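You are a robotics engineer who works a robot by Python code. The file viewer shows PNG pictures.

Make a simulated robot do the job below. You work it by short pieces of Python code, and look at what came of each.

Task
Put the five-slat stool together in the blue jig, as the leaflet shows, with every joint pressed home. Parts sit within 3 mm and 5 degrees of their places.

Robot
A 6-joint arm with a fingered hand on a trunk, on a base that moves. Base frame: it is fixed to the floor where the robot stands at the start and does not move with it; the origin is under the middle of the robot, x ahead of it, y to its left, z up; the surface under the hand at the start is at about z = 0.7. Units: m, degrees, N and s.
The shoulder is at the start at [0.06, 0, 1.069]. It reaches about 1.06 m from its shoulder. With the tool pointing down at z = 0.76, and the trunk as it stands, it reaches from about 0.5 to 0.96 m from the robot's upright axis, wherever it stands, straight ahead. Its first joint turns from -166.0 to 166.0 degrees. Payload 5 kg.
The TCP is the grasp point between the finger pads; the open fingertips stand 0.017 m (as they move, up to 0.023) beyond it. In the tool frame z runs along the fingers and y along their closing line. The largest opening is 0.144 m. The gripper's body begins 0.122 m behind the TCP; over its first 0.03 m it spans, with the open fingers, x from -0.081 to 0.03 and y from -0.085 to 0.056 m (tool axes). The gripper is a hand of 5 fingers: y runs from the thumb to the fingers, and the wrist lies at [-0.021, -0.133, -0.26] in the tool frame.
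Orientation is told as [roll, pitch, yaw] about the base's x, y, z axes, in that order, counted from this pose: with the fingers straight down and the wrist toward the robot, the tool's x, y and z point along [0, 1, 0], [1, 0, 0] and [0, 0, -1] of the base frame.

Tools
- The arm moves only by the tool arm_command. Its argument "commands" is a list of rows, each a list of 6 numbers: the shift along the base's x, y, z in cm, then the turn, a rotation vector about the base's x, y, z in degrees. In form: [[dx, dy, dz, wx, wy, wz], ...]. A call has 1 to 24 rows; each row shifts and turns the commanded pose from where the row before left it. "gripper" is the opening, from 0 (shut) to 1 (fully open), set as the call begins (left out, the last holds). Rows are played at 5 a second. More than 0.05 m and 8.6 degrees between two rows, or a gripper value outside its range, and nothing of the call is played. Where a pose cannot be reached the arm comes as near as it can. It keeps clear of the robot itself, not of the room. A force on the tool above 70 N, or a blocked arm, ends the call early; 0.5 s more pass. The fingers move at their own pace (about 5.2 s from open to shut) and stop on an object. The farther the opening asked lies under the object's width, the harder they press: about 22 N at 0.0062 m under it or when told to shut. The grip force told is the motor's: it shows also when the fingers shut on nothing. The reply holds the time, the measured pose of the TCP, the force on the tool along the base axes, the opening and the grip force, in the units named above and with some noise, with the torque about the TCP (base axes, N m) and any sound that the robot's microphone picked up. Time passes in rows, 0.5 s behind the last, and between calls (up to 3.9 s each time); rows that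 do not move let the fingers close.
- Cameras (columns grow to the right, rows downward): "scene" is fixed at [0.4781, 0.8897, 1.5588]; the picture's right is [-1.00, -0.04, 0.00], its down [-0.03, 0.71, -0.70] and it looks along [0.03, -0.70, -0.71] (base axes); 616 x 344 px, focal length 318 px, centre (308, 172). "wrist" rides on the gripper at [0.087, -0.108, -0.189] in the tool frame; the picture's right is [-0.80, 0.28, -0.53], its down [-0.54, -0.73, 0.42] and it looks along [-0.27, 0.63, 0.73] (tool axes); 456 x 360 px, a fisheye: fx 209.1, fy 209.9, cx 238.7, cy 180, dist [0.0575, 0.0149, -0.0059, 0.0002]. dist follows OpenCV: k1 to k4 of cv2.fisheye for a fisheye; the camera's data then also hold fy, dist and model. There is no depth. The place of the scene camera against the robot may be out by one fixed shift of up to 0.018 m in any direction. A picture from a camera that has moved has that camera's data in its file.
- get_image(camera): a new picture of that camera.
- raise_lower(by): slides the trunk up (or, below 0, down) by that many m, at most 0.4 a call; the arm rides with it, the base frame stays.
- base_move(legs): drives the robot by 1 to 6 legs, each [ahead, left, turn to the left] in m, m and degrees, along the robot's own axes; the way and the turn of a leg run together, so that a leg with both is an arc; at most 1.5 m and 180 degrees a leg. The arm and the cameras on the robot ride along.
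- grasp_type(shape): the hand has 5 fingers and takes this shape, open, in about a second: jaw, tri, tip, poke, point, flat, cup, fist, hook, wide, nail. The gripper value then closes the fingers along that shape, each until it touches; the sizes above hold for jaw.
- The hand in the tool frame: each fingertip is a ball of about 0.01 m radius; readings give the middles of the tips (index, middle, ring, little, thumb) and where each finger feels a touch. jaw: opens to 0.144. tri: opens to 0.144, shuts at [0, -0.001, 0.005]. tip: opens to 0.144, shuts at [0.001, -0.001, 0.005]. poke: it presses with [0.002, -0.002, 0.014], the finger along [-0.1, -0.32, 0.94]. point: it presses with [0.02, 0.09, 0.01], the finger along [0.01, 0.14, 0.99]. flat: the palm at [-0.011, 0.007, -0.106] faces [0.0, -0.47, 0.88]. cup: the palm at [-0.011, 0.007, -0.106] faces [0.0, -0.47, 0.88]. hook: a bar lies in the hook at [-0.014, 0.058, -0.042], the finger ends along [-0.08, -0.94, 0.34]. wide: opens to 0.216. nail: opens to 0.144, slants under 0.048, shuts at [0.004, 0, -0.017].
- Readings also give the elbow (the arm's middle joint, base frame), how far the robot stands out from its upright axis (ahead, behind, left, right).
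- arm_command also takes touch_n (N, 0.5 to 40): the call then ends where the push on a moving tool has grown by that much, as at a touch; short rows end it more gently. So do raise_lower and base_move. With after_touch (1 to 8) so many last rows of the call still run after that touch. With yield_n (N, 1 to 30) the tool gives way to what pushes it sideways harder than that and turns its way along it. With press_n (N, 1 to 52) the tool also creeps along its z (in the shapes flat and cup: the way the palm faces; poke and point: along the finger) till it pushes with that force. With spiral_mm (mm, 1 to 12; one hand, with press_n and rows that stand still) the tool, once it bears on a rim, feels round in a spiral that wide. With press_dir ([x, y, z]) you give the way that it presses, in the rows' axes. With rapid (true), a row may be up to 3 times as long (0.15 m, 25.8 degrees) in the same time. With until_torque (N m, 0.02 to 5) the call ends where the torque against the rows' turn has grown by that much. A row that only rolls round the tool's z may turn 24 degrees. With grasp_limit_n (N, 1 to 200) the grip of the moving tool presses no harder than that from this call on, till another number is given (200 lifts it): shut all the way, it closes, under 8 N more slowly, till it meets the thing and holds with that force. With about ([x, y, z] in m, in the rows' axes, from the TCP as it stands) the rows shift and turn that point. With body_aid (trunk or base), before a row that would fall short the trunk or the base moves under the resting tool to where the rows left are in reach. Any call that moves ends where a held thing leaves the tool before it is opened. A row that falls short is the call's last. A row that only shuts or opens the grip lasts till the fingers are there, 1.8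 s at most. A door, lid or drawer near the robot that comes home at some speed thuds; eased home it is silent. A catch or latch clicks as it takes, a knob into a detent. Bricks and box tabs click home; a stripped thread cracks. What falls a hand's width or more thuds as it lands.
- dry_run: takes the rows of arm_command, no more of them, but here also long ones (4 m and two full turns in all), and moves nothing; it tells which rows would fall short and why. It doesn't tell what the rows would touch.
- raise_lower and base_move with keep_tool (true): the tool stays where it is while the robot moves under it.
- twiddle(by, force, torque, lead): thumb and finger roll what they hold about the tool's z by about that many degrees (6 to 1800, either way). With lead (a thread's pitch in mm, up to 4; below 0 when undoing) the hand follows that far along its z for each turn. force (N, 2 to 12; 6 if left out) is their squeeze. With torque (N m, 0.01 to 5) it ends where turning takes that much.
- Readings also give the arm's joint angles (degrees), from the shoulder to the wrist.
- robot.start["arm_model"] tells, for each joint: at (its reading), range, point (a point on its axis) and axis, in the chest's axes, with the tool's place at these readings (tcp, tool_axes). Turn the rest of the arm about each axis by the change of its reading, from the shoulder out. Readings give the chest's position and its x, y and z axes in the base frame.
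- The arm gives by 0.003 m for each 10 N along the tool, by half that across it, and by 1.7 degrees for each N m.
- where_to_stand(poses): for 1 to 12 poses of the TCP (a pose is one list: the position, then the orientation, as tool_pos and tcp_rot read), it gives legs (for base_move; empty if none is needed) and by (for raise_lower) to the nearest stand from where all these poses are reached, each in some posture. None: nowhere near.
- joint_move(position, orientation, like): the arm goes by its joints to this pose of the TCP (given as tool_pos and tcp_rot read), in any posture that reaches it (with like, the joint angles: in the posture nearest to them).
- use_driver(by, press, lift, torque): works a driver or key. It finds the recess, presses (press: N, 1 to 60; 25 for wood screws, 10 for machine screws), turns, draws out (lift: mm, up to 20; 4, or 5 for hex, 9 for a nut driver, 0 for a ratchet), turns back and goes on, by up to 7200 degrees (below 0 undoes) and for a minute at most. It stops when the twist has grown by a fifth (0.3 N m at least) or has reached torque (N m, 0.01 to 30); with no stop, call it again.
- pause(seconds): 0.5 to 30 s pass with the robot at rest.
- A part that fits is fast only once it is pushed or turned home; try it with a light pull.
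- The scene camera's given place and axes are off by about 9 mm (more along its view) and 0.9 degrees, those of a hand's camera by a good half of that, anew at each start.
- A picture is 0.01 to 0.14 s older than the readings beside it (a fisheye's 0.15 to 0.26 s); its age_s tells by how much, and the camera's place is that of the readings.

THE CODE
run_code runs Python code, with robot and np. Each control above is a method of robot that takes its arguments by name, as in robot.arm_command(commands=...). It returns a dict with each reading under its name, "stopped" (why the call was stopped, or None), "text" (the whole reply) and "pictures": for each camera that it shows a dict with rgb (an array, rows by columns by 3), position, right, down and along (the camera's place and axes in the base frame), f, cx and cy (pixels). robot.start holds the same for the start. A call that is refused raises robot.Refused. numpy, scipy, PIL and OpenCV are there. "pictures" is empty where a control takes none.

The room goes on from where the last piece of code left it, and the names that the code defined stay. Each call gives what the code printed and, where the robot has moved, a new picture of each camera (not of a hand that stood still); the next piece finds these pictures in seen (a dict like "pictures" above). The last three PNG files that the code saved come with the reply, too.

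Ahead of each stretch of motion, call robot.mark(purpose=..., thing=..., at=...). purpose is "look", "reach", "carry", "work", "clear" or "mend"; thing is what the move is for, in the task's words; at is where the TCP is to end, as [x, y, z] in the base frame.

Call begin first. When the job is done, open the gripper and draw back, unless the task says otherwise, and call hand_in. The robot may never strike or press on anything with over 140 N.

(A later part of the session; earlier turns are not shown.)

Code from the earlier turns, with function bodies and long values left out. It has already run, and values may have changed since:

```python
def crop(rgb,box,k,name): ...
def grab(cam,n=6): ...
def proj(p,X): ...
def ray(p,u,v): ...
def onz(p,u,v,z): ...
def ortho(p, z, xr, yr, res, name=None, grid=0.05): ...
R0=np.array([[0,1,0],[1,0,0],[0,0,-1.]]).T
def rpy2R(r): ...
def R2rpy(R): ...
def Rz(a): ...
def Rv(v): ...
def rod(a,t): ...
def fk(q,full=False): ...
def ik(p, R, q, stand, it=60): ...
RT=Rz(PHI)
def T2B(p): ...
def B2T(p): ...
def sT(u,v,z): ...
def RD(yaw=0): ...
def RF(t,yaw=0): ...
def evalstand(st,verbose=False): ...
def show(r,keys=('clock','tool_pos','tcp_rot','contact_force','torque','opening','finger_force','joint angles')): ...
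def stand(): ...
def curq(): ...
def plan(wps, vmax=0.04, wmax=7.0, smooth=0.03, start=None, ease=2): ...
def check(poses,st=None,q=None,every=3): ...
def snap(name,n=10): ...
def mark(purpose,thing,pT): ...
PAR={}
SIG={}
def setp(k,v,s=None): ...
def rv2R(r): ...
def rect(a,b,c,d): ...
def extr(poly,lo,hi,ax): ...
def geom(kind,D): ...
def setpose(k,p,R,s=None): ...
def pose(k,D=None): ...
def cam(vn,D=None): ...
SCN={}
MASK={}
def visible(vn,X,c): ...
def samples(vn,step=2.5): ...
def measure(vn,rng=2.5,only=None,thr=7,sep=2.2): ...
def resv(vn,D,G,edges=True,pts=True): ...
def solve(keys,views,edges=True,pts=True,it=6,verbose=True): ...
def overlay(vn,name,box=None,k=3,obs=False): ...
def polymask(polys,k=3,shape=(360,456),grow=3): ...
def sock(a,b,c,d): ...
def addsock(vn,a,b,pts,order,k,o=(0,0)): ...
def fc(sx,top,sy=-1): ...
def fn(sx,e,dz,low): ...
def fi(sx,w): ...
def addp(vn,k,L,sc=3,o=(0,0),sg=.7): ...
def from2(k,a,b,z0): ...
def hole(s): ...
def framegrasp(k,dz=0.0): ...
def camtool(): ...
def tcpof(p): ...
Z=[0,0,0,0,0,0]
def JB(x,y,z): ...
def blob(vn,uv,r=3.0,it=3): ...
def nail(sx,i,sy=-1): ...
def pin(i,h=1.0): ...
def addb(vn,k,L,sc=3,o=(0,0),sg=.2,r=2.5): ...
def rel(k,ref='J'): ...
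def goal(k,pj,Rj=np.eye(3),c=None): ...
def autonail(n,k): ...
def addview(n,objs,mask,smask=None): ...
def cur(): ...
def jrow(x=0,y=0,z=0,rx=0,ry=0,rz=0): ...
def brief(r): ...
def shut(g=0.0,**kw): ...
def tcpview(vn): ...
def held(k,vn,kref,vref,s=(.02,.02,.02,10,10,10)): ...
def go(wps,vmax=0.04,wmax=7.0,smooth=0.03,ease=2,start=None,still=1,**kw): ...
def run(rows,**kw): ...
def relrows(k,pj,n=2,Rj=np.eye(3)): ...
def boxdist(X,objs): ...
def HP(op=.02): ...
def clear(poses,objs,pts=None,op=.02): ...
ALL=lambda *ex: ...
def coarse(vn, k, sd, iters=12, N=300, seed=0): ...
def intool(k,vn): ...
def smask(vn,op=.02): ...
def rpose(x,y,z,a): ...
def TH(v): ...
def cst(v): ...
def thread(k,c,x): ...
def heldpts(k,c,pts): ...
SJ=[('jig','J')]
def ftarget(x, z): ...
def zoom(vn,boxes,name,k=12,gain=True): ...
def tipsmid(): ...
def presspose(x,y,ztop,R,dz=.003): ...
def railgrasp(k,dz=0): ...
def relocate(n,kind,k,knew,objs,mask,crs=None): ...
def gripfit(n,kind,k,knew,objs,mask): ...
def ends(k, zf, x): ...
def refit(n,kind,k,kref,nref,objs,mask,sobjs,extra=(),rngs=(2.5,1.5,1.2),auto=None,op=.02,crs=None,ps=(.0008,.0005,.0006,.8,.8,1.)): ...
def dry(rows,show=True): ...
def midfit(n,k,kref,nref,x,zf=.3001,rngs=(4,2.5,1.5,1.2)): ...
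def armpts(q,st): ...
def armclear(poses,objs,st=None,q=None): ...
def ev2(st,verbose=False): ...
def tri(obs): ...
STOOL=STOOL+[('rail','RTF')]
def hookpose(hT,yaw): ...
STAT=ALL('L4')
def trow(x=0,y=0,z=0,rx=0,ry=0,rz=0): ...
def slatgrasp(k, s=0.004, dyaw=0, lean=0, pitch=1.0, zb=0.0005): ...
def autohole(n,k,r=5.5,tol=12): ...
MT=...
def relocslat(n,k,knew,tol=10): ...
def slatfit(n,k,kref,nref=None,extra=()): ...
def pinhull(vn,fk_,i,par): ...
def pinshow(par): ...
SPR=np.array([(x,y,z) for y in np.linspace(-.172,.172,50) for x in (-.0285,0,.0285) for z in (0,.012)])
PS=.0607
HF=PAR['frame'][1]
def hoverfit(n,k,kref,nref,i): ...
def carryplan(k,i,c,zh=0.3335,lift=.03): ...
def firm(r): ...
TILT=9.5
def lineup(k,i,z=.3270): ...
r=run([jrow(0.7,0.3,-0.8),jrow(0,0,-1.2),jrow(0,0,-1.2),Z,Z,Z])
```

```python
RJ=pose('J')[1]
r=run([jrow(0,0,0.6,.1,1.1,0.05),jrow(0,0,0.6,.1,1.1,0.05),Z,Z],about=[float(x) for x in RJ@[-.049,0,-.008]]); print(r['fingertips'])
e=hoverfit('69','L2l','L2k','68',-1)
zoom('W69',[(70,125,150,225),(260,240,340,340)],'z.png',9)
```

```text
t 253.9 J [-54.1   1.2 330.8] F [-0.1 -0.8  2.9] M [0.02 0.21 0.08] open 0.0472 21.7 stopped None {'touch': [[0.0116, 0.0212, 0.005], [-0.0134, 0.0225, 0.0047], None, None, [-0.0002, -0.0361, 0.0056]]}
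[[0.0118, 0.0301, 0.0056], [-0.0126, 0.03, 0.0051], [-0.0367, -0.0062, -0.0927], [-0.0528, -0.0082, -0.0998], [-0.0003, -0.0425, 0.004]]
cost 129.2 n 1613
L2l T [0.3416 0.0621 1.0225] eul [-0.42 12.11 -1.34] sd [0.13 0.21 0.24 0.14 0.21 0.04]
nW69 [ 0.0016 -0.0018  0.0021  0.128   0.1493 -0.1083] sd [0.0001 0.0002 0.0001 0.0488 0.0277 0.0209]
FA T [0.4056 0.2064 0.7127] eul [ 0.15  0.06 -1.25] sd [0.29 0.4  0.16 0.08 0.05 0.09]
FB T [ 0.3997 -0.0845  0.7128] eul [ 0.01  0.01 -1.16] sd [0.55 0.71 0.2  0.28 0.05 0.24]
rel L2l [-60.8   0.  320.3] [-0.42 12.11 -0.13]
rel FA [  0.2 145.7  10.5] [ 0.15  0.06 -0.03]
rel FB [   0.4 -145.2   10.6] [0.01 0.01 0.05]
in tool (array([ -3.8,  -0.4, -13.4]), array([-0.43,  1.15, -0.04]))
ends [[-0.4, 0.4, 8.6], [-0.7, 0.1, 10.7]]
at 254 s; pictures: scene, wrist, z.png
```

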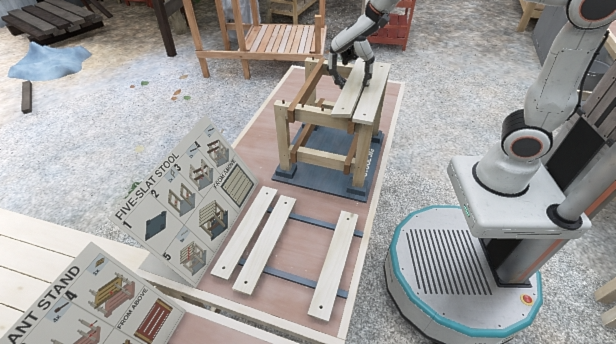

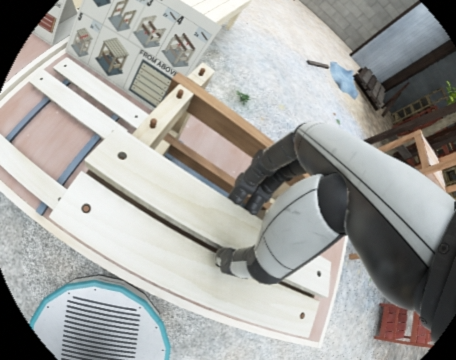

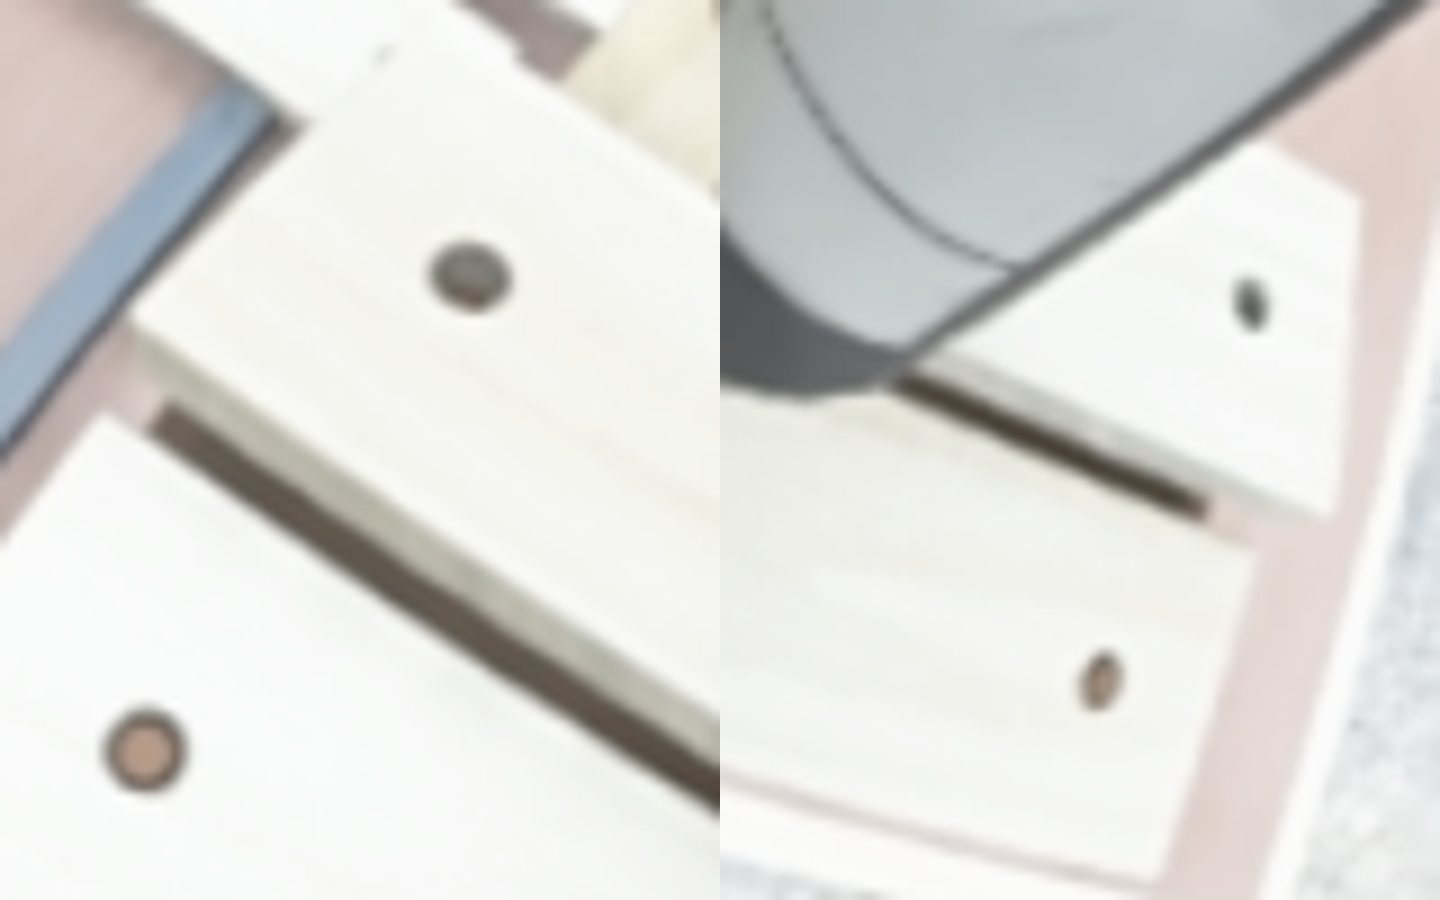

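```python
c=cur(); mark('clear','second slat',B2T(c[0]+[0,0,.028]))
r=run([jrow(0,0,0.8),jrow(0,0,0.8),jrow(0,0,1.5),jrow(0,0,9,0,-2,0),jrow(0,0,16,0,-4,0),Z],gripper=0.48); print(r['fingertips'])
def placed(n,k,i,others=()):
    pJ,RJ=pose('J'); m,ya,d=ftarget(i*PS,HF); setpose(k,pJ+RJ@(m+[0,0,.001]),RJ@Rz(ya),[.002,.002,.004,1.5,3,.5])
    if ('slat',k) not in STOOL: STOOL.append(('slat',k))
    snap(n); addview(n,STAT+STOOL,MT); MASK['S'+n]=smask('S'+n,.07); SCN['S'+n]=SJ+STOOL; SIG['nW'+n][:]=[.0015]*3+[.25]*3
    for rg in (3,2,1.2):
        for v in ('W'+n,'S'+n): measure(v,rg)
        solve([k,'nW'+n]+list(others),['W'+n,'S'+n],verbose=rg<2)
    for kk in [k]+list(others): print(kk,np.round(rel(kk)[1],2),np.array(ends(kk,HF,(int(kk[1])-2)*PS)).tolist())
placed('70','P1',-1,['P0'])
overlay('W70','o.png',(60,80,340,345),5)
```

```text
t 256.8 J [-54.    2.4 357.7] F [ 0.6  0.4 -0.4] M [-0.03  0.01  0.01] open 0.069 0.0 stopped None {}
[[0.0116, 0.0437, 0.0061], [-0.0121, 0.0449, 0.0063], [-0.0346, -0.0099, -0.0785], [-0.0503, -0.0123, -0.0882], [0.0, -0.0461, 0.0044]]
cost 113.9 n 1415
P1 T [0.3419 0.0619 1.0143] eul [-0.2   1.01 -1.29] sd [0.36 0.26 0.33 0.22 0.51 0.06]
nW70 [ 0.0002 -0.0019  0.0006  0.2269  0.2118 -0.1116] sd [0.0004 0.0002 0.0003 0.0608 0.0566 0.0292]
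P0 T [0.2821 0.0634 1.0145] eul [-0.22  0.05 -1.1 ] sd [0.34 0.23 0.3  0.17 0.43 0.06]
P1 [-0.2   1.01 -0.08] [[0.0, 0.2, 0.9], [-0.4, -0.1, 1.9]]
P0 [-0.22  0.05  0.11] [[0.4, 0.4, 1.0], [0.9, 0.2, 2.2]]
at 257 s; pictures: scene, wrist, o.png
```

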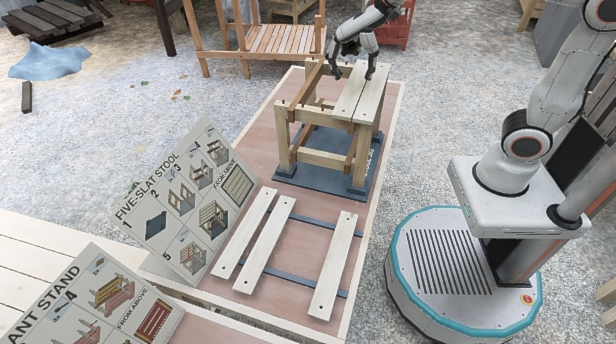

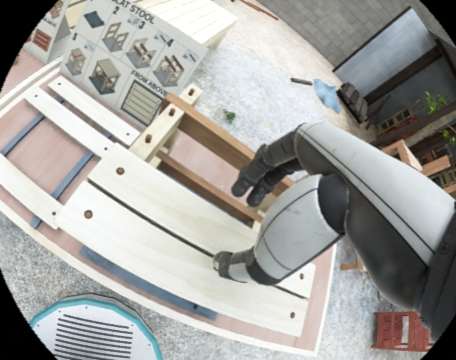

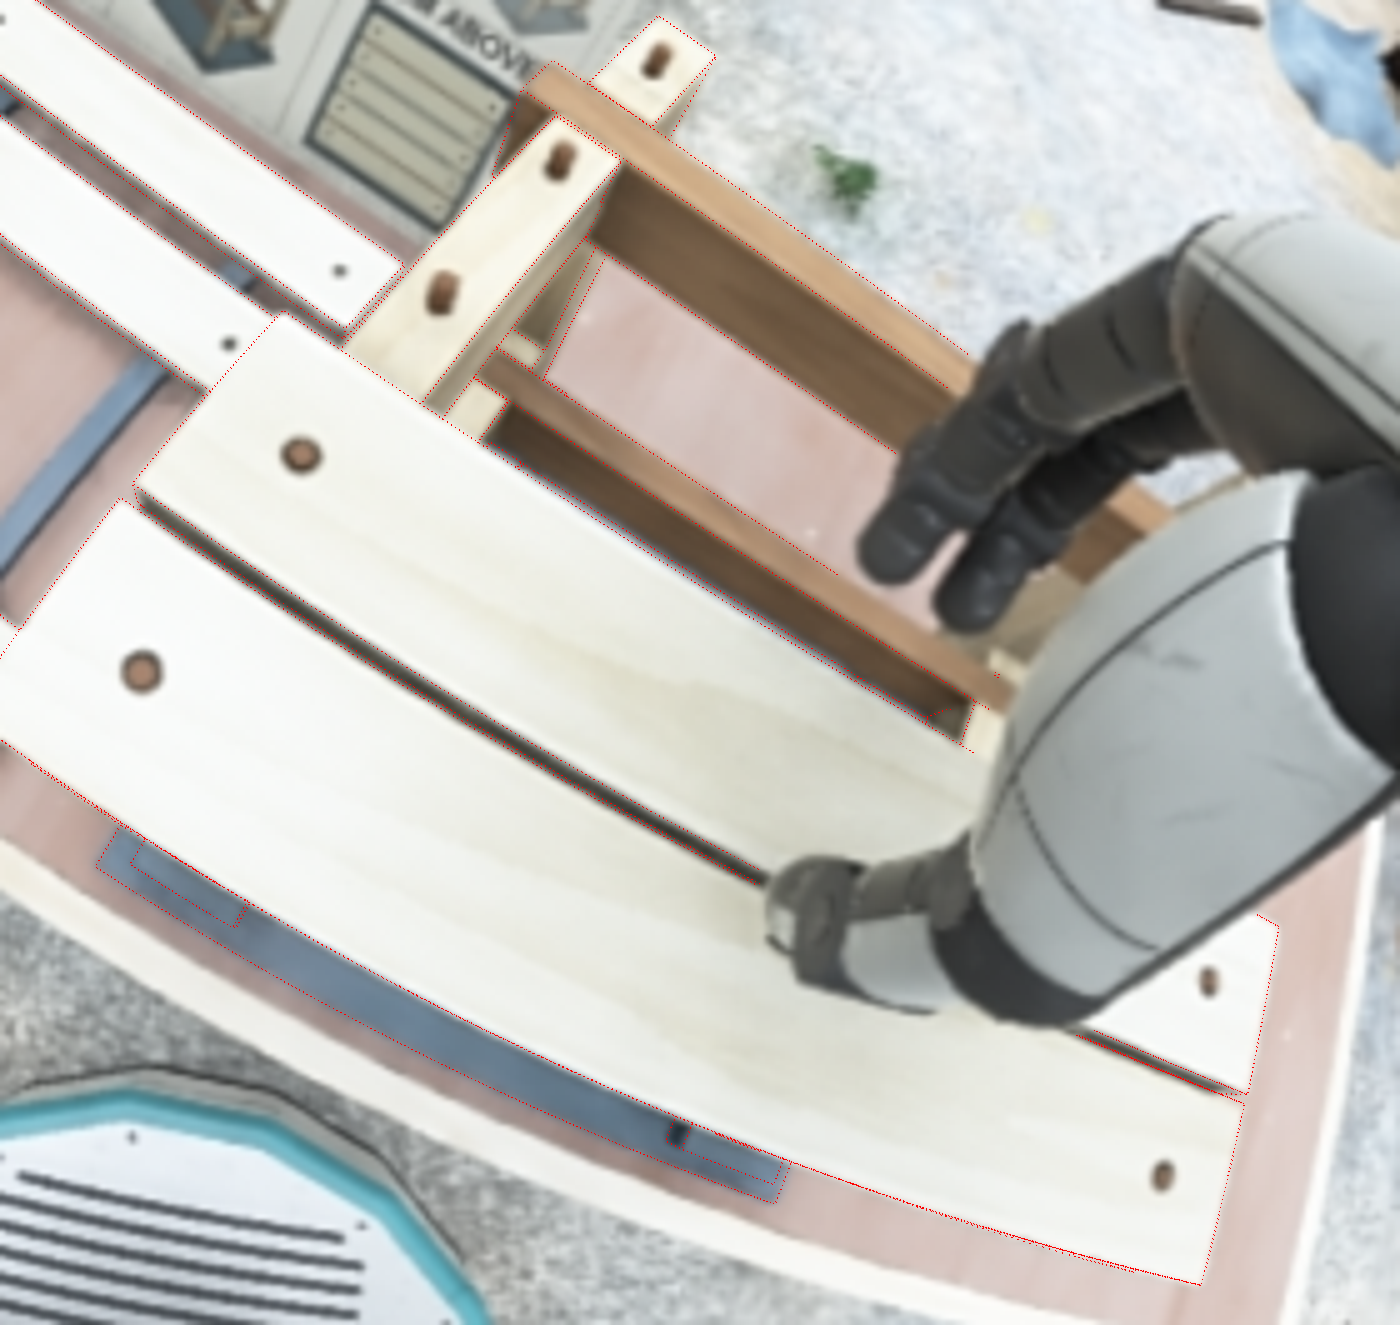

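```python
def graspof(k,off=0.,depth=.0146):
    pg,Rg,F=slatgrasp(k,.001,0,0,0.3); pg[2]=0.7139+depth; return pg+Rg[:,1]*off,Rg
def reachplan(pg,Rg,h=0.):
    s=B2T(cur()[0]); g=B2T(pg)
    return [(T2B([s[0]*.7+g[0]*.3,.22,1.078]),RT@Rz(-1.5)@Rv([0,2,0])@R0),(T2B([s[0]*.25+g[0]*.75,.40,1.02]),RD(-1.7)),(pg+[0,0,.12],Rg),(pg+[0,0,h],Rg)]
# is L3 still where it was?
p,R=pose('L3'); old=PAR['L3'].copy(); solve(['L3'],['W70','S70'],verbose=False); print('L3 moved',np.round((pose('L3')[0]-p)*1000,1)); dd=np.linalg.norm(pose('L3')[0]-p); PAR['L3'][:]=old; assert dd<.003
pg,Rg=graspof('L3',.001); wps=reachplan(pg,Rg,.005)
rows,poses=plan(wps,vmax=.045,smooth=.06,ease=3); rows+=[trow(0,0,-5),Z]; print(len(rows)); cl=clear(poses,STAT+STOOL,None,.069)[0]; print(cl); print(armclear(poses,STAT+STOOL)); check(poses); assert dry(rows) and cl.min()>2
mark('reach','third slat',B2T(pg))
r=run(rows); print(r['fingertips'])
STAT[:]=[o for o in STAT if o[1]!='L3']
relocslat('71','L3','L3a'); print(intool('L3a','W71'))
```

```text
L3 moved [0. 0. 0.]
20
[ 23.  23.  25.  29.  29.  23.  23.  43.  72. 102. 118. 138. 142. 102.  60.  29.  10.   5.]
[243. 244. 246. 248. 246. 240. 234. 235. 238. 235. 226. 218. 216. 212. 204. 198. 194. 192.]
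0 [0.347 0.075 1.061] [ 22.  -8. 103. -14.  62. -22.] 0.0 0.107 3
3 [0.334 0.173 1.072] [  7. -11. 104. -24.  62.  -4.] 0.0 0.103 8
6 [0.314 0.3   1.052] [-12.  -9. 106. -38.  62.  21.] 0.0 0.106 8
9 [0.295 0.411 0.995] [-26.  -1. 106. -49.  60.  43.] 0.0 0.107 7
12 [0.284 0.479 0.882] [-33.  11. 109. -56.  51.  65.] 0.0 0.095 7
15 [0.28  0.499 0.767] [-35.  22. 111. -67.  41.  86.] 0.0 0.077 6
17 [0.28  0.499 0.734] [-35.  26. 112. -71.  39.  93.] 0.0 0.071 2
t 261.4 J [-132.4  434.7   26.2] F [-0.4  0.3  0.3] M [0.02 0.01 0.  ] open 0.069 0.1 stopped None {}
[[0.0116, 0.0437, 0.0061], [-0.0121, 0.0449, 0.0063], [-0.0346, -0.0099, -0.0785], [-0.0503, -0.0123, -0.0882], [0.0, -0.0461, 0.0044]]
holes 2
cost 54.8 n 763
L3a T [0.2788 0.4974 0.7136] eul [-0.12  0.1  -1.21] sd [0.33 0.39 0.29 0.09 0.09 0.08]
nW71 [-0.0001 -0.0007  0.0011  0.1787 -0.0941  0.1576] sd [0.0003 0.0004 0.0003 0.0709 0.0549 0.0772]
moved [-0.5 -0.9 -0.5]
(array([  0.2,  -0.9, -14.7]), array([-0.48,  0.55, -0.02]))
at 261 s; pictures: scene, wrist
```

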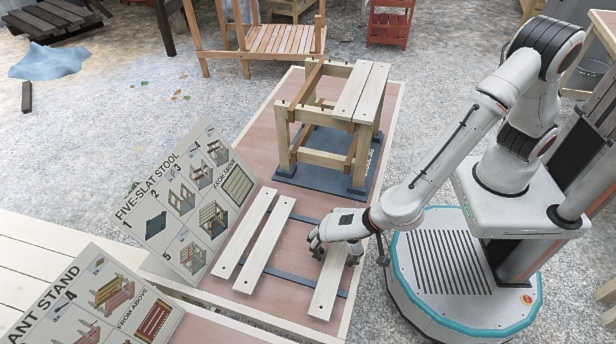

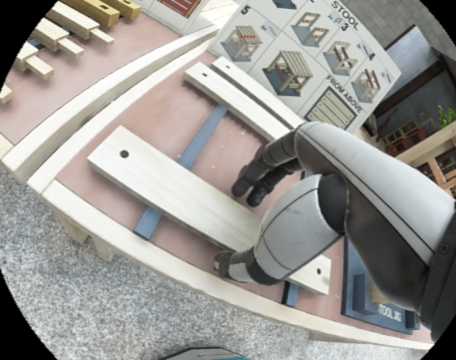

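```python
r=run([Z,Z,Z,Z],gripper=0.0); print(r['fingertips'])
if r['finger_force']<18: r=run([Z,Z])
assert firm(r)
TILT=11.0
def lift_and_carry(k,n,i,name,zh=.3315):
    slatfit(str(n),k+'b',k+'a'); c=tcpview('W%d'%n); wps=carryplan(k+'b',i,c,zh=zh)
    mark('carry',name,B2T(wps[-1][0]-[0,0,.012]))
    r=run([jrow(0,0,4),jrow(0,0,10)]); print(r['fingertips']); assert firm(r)
    slatfit(str(n+1),k+'c',k+'b',str(n)); c=tcpview('W%d'%(n+1)); wps=carryplan(k+'c',i,c,zh=zh,lift=.018)
    wps[-1]=(wps[-1][0]-np.array([.0007,-.0010,.0010]),wps[-1][1])
    rows,poses=plan(wps,vmax=.043,smooth=.06,ease=3); print(len(rows)); a,b=clear(poses,STAT+STOOL,heldpts(k+'c',c,SPR),.05); print(a,b,sep='\n'); assert dry(rows) and min(a.min(),b.min())>3
    r=run(rows+[Z]*(3 if len(rows)>24 else min(3,24-len(rows)))); print(r['fingertips'])
    slatfit(str(n+2),k+'d',k+'c',str(n+1))
    return hoverfit(str(n+3),k+'e',k+'d',str(n+2),i)
def firm(r): return r['opening']>.046 and all(r['touch'][j] is not None and r['touch'][j][2]<.0078 for j in (0,1,4))
e=lift_and_carry('L3',72,0,'third slat')
overlay('W75','o.png',(60,80,340,345),5)
```

```text
t 263.4 J [-132.4  434.4   26. ] F [ 0.1 -0.2 -0.1] M [ 0.02 -0.03  0.02] open 0.0494 21.9 stopped None {'touch': [[0.0125, 0.0275, 0.0057], [-0.0125, 0.0268, 0.0046], None, None, [0.0002, -0.0285, 0.0043]]}
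[[0.012, 0.0341, 0.0047], [-0.0126, 0.0341, 0.0047], [-0.0348, -0.0088, -0.0914], [-0.0523, -0.0084, -0.0986], [-0.0011, -0.037, 0.0039]]
holes 2
cost 47.3 n 760
L3b T [0.2798 0.4975 0.7137] eul [-0.21  0.87 -1.38] sd [0.41 0.43 0.39 0.26 0.27 0.12]
nW72 [ 0.0003 -0.0004  0.001   0.0878 -0.0619  0.0141] sd [0.0003 0.0004 0.0002 0.0653 0.0492 0.0659]
in tool (array([  0.7,  -0.9, -14.4]), array([-0.46,  1.33, -0.05]))
t 264.3 J [-131.2  434.    40.1] F [ 0.4  0.4 -1.3] M [-0.03  0.02 -0.  ] open 0.0494 22.2 stopped None {'touch': [[0.0118, 0.0259, 0.0058], [-0.0143, 0.0275, 0.0046], None, None, [-0.0003, -0.0292, 0.0046]]}
[[0.012, 0.0341, 0.0047], [-0.0126, 0.0341, 0.0047], [-0.0342, -0.007, -0.0929], [-0.0525, -0.0087, -0.1005], [-0.0011, -0.037, 0.0039]]
holes 2
cost 46.7 n 772
L3c T [0.2797 0.4975 0.7291] eul [-0.03  0.92 -1.58] sd [0.38 0.42 0.38 0.24 0.26 0.11]
nW73 [ 0.0006 -0.0001  0.0003  0.1089 -0.1432  0.0289] sd [0.0003 0.0003 0.0003 0.0638 0.0499 0.063 ]
in tool (array([  0.7,  -1.1, -14.4]), array([-0.43,  1.46, -0.26]))
22
[134. 140. 150. 168. 178. 176. 178. 187. 187. 177. 152. 116.  85.  58.  41.  29.  29.  39.  34.  29.  18.  12.]
[76. 85. 89. 89. 92. 99. 88. 87. 84. 73. 53. 38. 37. 37. 33. 31. 30. 31. 28. 22. 12.  6.]
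t 270.0 J [  1.8   2.1 344.5] F [ 0.2  0.  -1.1] M [0.01 0.01 0.03] open 0.0491 21.8 stopped None {'touch': [[0.0122, 0.0263, 0.0049], [-0.0128, 0.027, 0.0057], None, None, [0.0003, -0.0291, 0.004]]}
[[0.012, 0.0341, 0.0047], [-0.0126, 0.0341, 0.0047], [-0.0342, -0.007, -0.0929], [-0.0525, -0.0087, -0.1005], [-0.0011, -0.037, 0.0039]]
holes 2
cost 76.3 n 933
L3d T [0.4033 0.0596 1.0338] eul [-0.3  11.05 -1.14] sd [0.26 0.32 0.47 0.3  0.3  0.07]
nW74 [ 0.     -0.0012  0.0012  0.1794  0.2917 -0.1336] sd [0.0001 0.0001 0.0001 0.0583 0.0326 0.0229]
in tool (array([  0.6,  -1.3, -14.4]), array([-0.46,  1.48,  0.09]))
cost 120.9 n 1438
L3e T [0.4034 0.0595 1.0336] eul [-0.32 11.06 -1.2 ] sd [0.15 0.4  0.33 0.14 0.23 0.05]
nW75 [-0.     -0.0015  0.0012  0.3022  0.3653 -0.1737] sd [0.0001 0.0001 0.0001 0.0644 0.0378 0.0271]
FA T [0.4057 0.2065 0.7127] eul [ 0.21  0.08 -1.35] sd [0.3  0.44 0.17 0.1  0.05 0.11]
FB T [ 0.3996 -0.0845  0.7128] eul [ 0.02  0.01 -1.2 ] sd [0.58 0.76 0.2  0.24 0.05 0.24]
rel L3e [  1.1  -1.3 331.3] [-0.32 11.06  0.01]
rel FA [  0.2 145.8  10.5] [ 0.21  0.08 -0.14]
rel FB [   0.4 -145.3   10.6] [0.02 0.01 0.01]
in tool (array([  0.7,  -1.1, -14.6]), array([-0.56,  1.38,  0.05]))
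ends [[0.3, -0.6, 19.9], [0.9, -1.1, 21.4]]
at 270 s; pictures: scene, wrist, o.png
```

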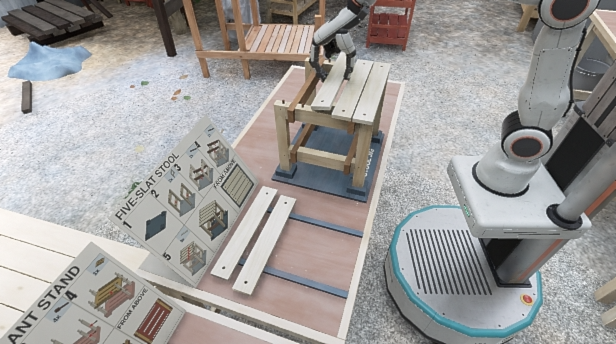

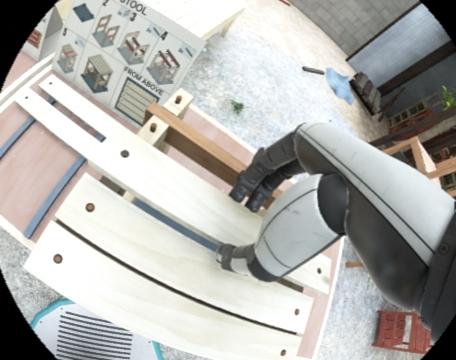

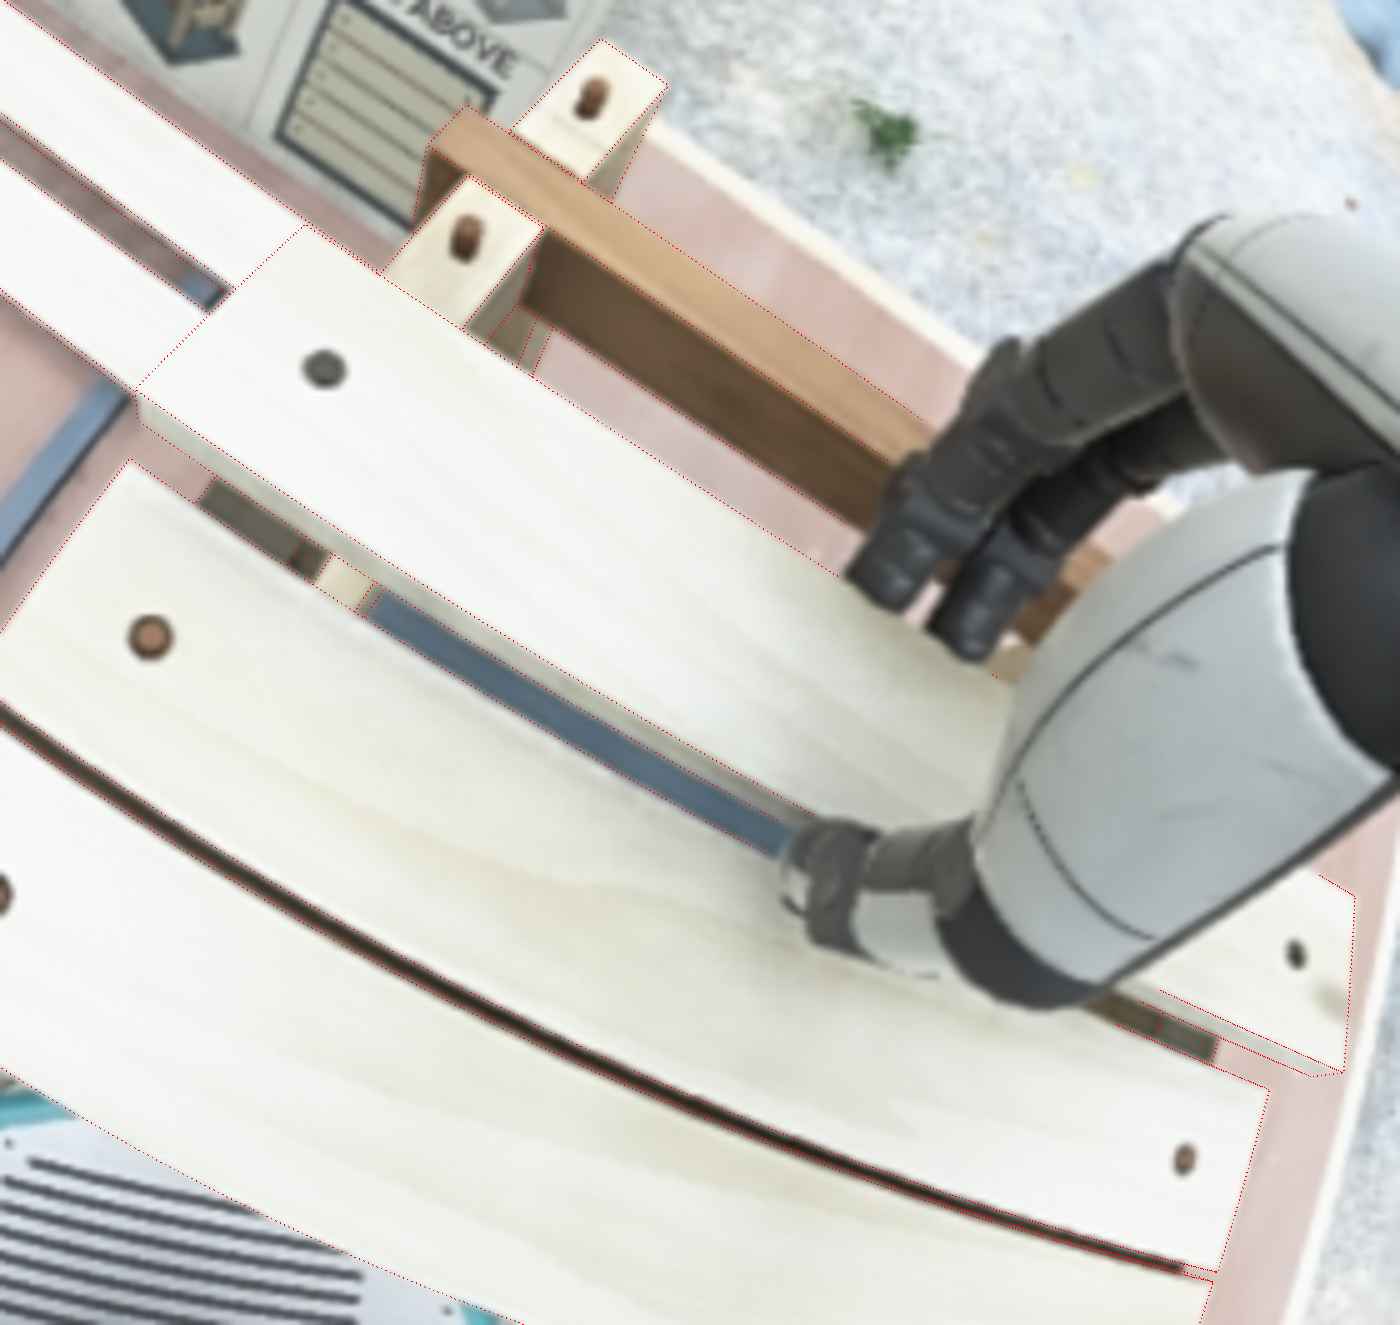

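```python
r=run([jrow(-0.9,1.1,-2.5,0,0,-0.1),jrow(0,0,-2.5),jrow(0,0,-2),jrow(0,0,-2),jrow(0,0,-1.7),jrow(0,0,-1.5),Z,Z],touch_n=5); print(r['fingertips'])
e=hoverfit('76','L3f','L3e','75',0)
zoom('W76',[(70,125,150,225),(260,240,340,340)],'z.png',9)
```

```text
t 271.7 J [  2.1   2.2 333.2] F [ 3.2 -0.   0.7] M [-0.    0.01 -0.01] open 0.0493 21.7 stopped None {'touch': [[0.0123, 0.0272, 0.005], [-0.0125, 0.027, 0.0054], None, None, [0.0008, -0.0303, 0.0055]]}
[[0.012, 0.0341, 0.0047], [-0.0126, 0.0341, 0.0047], [-0.0342, -0.007, -0.0929], [-0.0525, -0.0087, -0.1005], [-0.0011, -0.037, 0.0039]]
cost 104.2 n 1438
L3f T [0.4033 0.0608 1.0222] eul [-0.93 10.81 -1.46] sd [0.14 0.33 0.3  0.14 0.23 0.05]
nW76 [ 0.0007 -0.0015  0.0006  0.2014  0.2538 -0.19  ] sd [0.0001 0.0001 0.0001 0.0596 0.0341 0.0253]
FA T [0.4056 0.2066 0.7128] eul [ 0.22  0.08 -1.33] sd [0.29 0.42 0.17 0.09 0.05 0.11]
FB T [ 0.3996 -0.0845  0.7128] eul [-0.05 -0.01 -1.18] sd [0.54 0.78 0.2  0.34 0.05 0.24]
rel L3f [  0.9   0.1 320. ] [-0.93 10.81 -0.25]
rel FA [  0.2 145.9  10.5] [ 0.22  0.08 -0.12]
rel FB [   0.3 -145.3   10.6] [-0.05 -0.01  0.03]
in tool (array([  0.9,  -1.1, -14.4]), array([-1.05,  1.27, -0.16]))
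ends [[0.5, 0.7, 7.0], [0.4, -0.2, 11.6]]
at 272 s; pictures: scene, wrist, z.png
```

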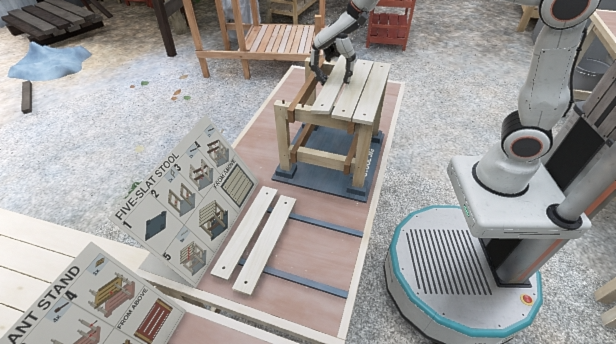

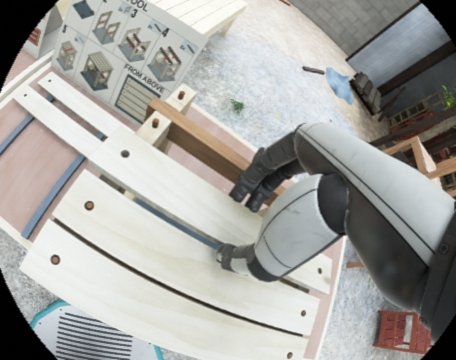

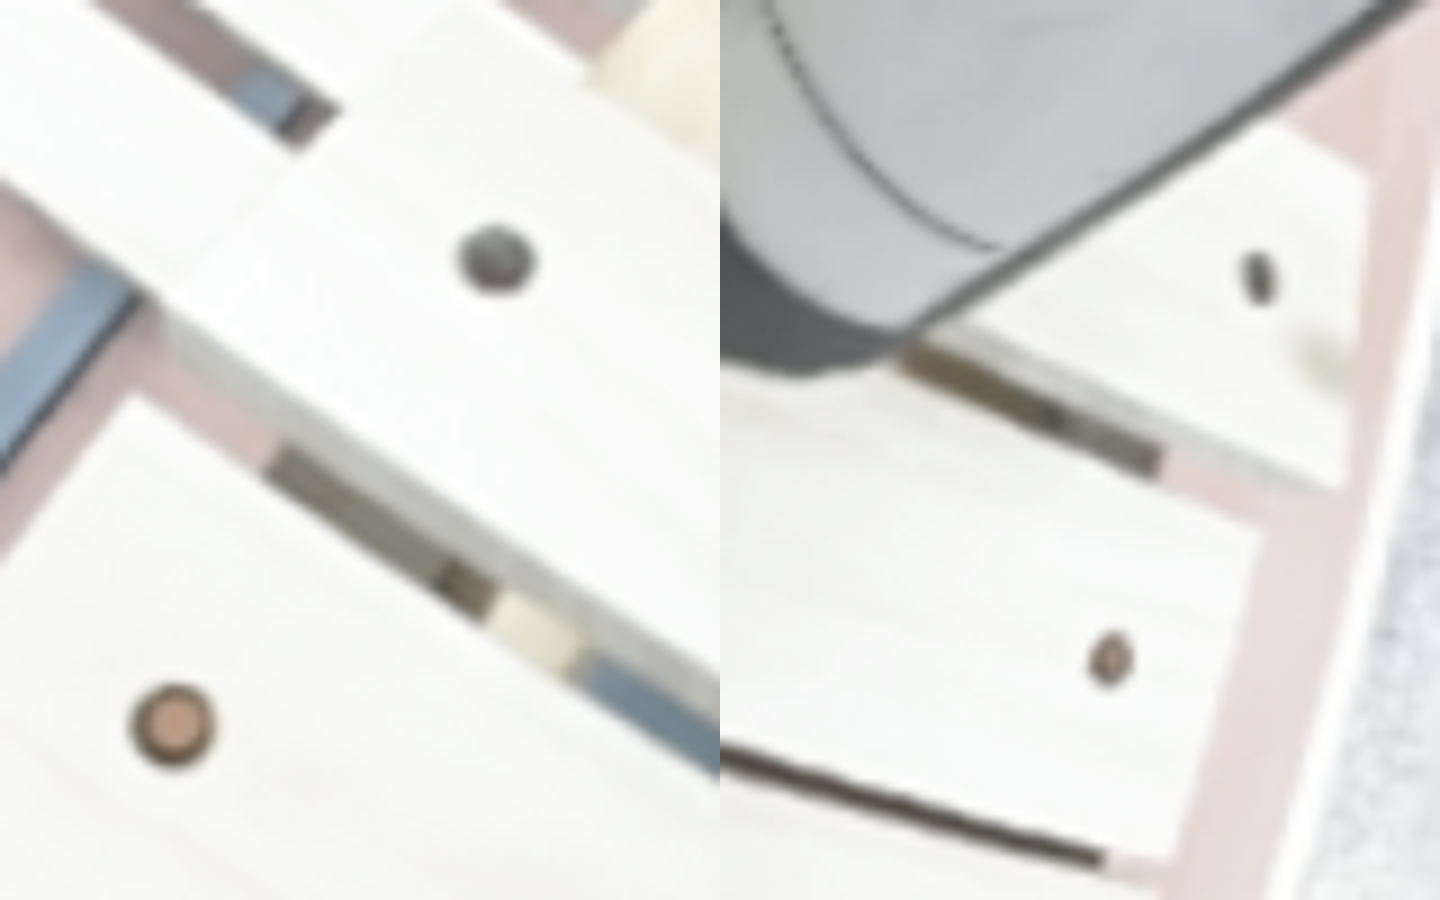

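```python
r=run([jrow(0.6,0,-0.5,0.65,0.5,0),Z])
e=hoverfit('77','L3g','L3f','76',0)
assert e[1][2]<11.2 and e[0][2]<9.8 and np.abs(e[:,:2]).max()<1.5
c=cur(); mark('clear','third slat',B2T(c[0]+[0,0,.028]))
r=run([jrow(0,0,0.6),jrow(0,0,0.6),jrow(0,0,1.5),jrow(0,0,9,0,-2,0),jrow(0,0,16,0,-4,0),Z],gripper=0.48); print(r['fingertips'])
placed('78','P2',0,['P1'])
overlay('W78','o.png',(40,80,340,360),4)
```

```text
t 272.2 J [  1.6   2.8 332.5] F [ 3.4 -0.4 -0.2] M [-0.01 -0.03 -0.04] open 0.0492 21.5 stopped None {'touch': [[0.0117, 0.0271, 0.0042], [-0.0127, 0.0269, 0.0043], None, None, [-0.0007, -0.0285, 0.006]]}
cost 106.8 n 1434
L3g T [0.4033 0.0607 1.0218] eul [-0.81 11.16 -1.45] sd [0.14 0.39 0.33 0.14 0.23 0.05]
nW77 [ 0.0021 -0.0023  0.0006 -0.4526  0.018  -0.2748] sd [0.0001 0.0001 0.0001 0.0556 0.0345 0.0252]
FA T [0.4057 0.2066 0.7127] eul [ 0.23  0.08 -1.36] sd [0.29 0.42 0.17 0.09 0.05 0.11]
FB T [ 0.3996 -0.0844  0.7128] eul [-0.07 -0.01 -1.17] sd [0.54 0.77 0.2  0.33 0.05 0.24]
rel L3g [  1.   -0.  319.6] [-0.81 11.16 -0.24]
rel FA [  0.2 145.9  10.5] [ 0.23  0.08 -0.14]
rel FB [   0.3 -145.2   10.6] [-0.07 -0.02  0.04]
in tool (array([  0.9,  -1.2, -14.4]), array([-1.12,  1.2 , -0.14]))
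ends [[0.5, 0.6, 7.0], [0.5, -0.5, 11.0]]
t 274.8 J [  1.    3.6 360.8] F [ 0.7 -0.1 -0.3] M [ 0.01  0.01 -0.01] open 0.069 0.1 stopped None {}
[[0.0122, 0.0441, 0.0056], [-0.0123, 0.0438, 0.0058], [-0.0352, -0.01, -0.0788], [-0.052, -0.0125, -0.088], [0.0005, -0.0461, 0.0041]]
cost 85.4 n 1271
P2 T [0.4028 0.0619 1.015 ] eul [-0.16  2.02 -1.28] sd [0.21 0.46 0.45 0.18 0.41 0.07]
nW78 [ 0.0006 -0.0017  0.0014  0.2294  0.2023 -0.1388] sd [0.0001 0.0001 0.0001 0.0632 0.0366 0.0233]
P1 T [0.3419 0.0618 1.0142] eul [-0.14  0.27 -1.15] sd [0.91 0.34 0.25 0.27 0.78 0.33]
P2 [-0.16  2.02 -0.07] [[-0.1, 1.7, 1.7], [-0.0, 0.7, 2.5]]
P1 [-0.14  0.27  0.06] [[-0.6, 0.2, 0.9], [0.2, -0.7, 1.7]]
at 275 s; pictures: scene, wrist, o.png
```

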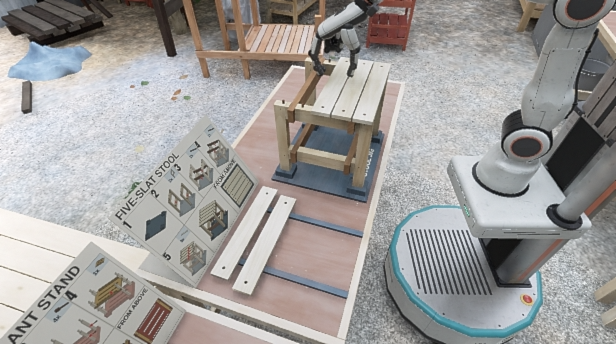

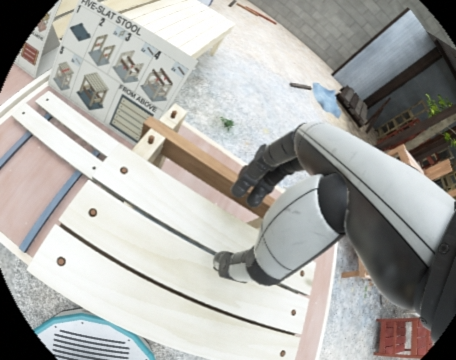

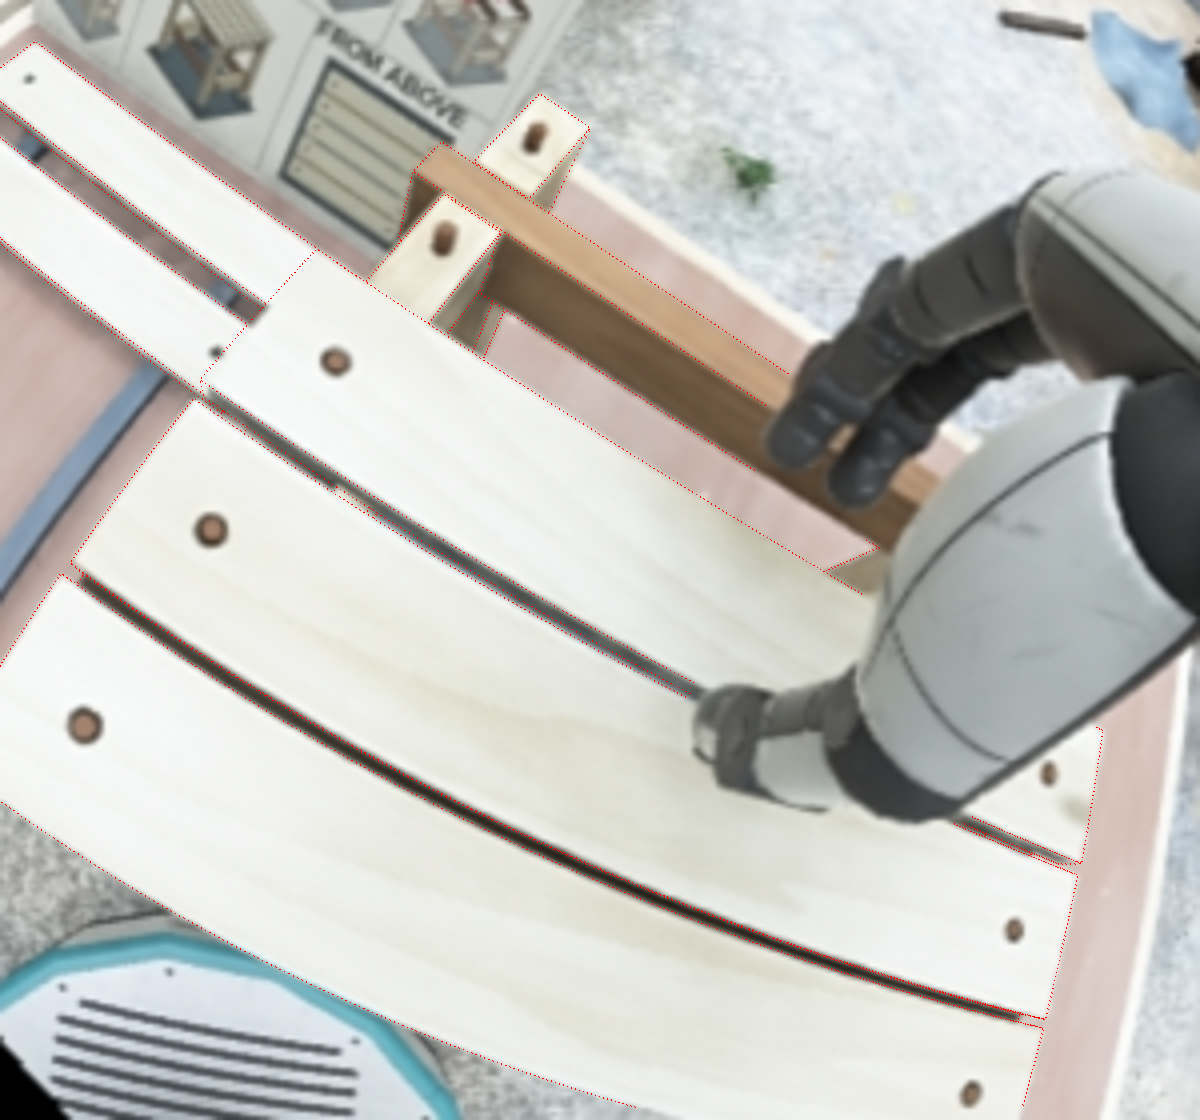

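```python
pg,Rg=graspof('L1',-.0065); wps=reachplan(pg,Rg,.021)
rows,poses=plan(wps,vmax=.045,smooth=.06,ease=3); rows+=[Z,Z]; print(len(rows)); cl=clear(poses,STAT+STOOL,None,.069)[0]; print(cl); ac=armclear(poses,STAT+STOOL); print(ac); check(poses); assert dry(rows) and cl.min()>2 and ac.min()>25
mark('reach','fourth slat',B2T(pg))
r=run(rows); print(r['fingertips'])
STAT[:]=[o for o in STAT if o[1]!='L1']
relocslat('79','L1','L1x'); print(intool('L1x','W79'),intool('L0','W79'))
overlay('W79','o.png',(40,60,380,340),4)
```

```text
20
[ 23.  27.  30.  33.  29.  24.  31.  49.  73. 100. 121. 134. 153. 114.  74.  42.  21.  11.]
[244. 245. 246. 248. 245. 237. 229. 227. 225. 213. 197. 180. 166. 153. 138. 126. 119. 116.]
0 [0.405 0.075 1.064] [ 22.   1.  93. -13.  62. -23.] 0.0 0.111 2
3 [0.42  0.17  1.073] [  9.   3.  90. -22.  62.  -7.] 0.0 0.107 7
6 [0.443 0.294 1.054] [ -4.  10.  84. -33.  62.  11.] 0.0 0.099 6
9 [0.466 0.404 1.002] [-14.  21.  77. -40.  60.  26.] 0.0 0.091 5
12 [0.48  0.47  0.894] [-19.  32.  77. -45.  52.  40.] 0.0 0.085 5
15 [0.486 0.495 0.782] [-20.  42.  78. -50.  42.  54.] 0.0 0.075 4
17 [0.486 0.495 0.749] [-20.  44.  78. -52.  40.  59.] 0.0 0.071 1
t 279.6 J [ 77.4 434.8  46.1] F [-0.1  0.1 -0.1] M [-0.01  0.03 -0.01] open 0.0691 0.1 stopped None {}
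[[0.0122, 0.0441, 0.0056], [-0.0123, 0.0438, 0.0058], [-0.0352, -0.01, -0.0788], [-0.052, -0.0125, -0.088], [0.0005, -0.0461, 0.0041]]
holes 2
cost 32.3 n 620
L1x T [0.4922 0.4903 0.7129] eul [-0.01  0.03 -1.62] sd [0.3  0.6  0.38 0.09 0.09 0.08]
nW79 [-0.0008 -0.0015  0.0003  0.2674 -0.4588  0.2076] sd [0.0003 0.0006 0.0004 0.0986 0.0823 0.0812]
moved [-1.3 -3.4 -0.3]
(array([  4.2,  -1.1, -35.9]), array([-0.13,  0.5 , -0.18])) (array([ 81.4, -15.9, -35.7]), array([-0.12,  0.47, -0.76]))
at 280 s; pictures: scene, wrist, o.png
```

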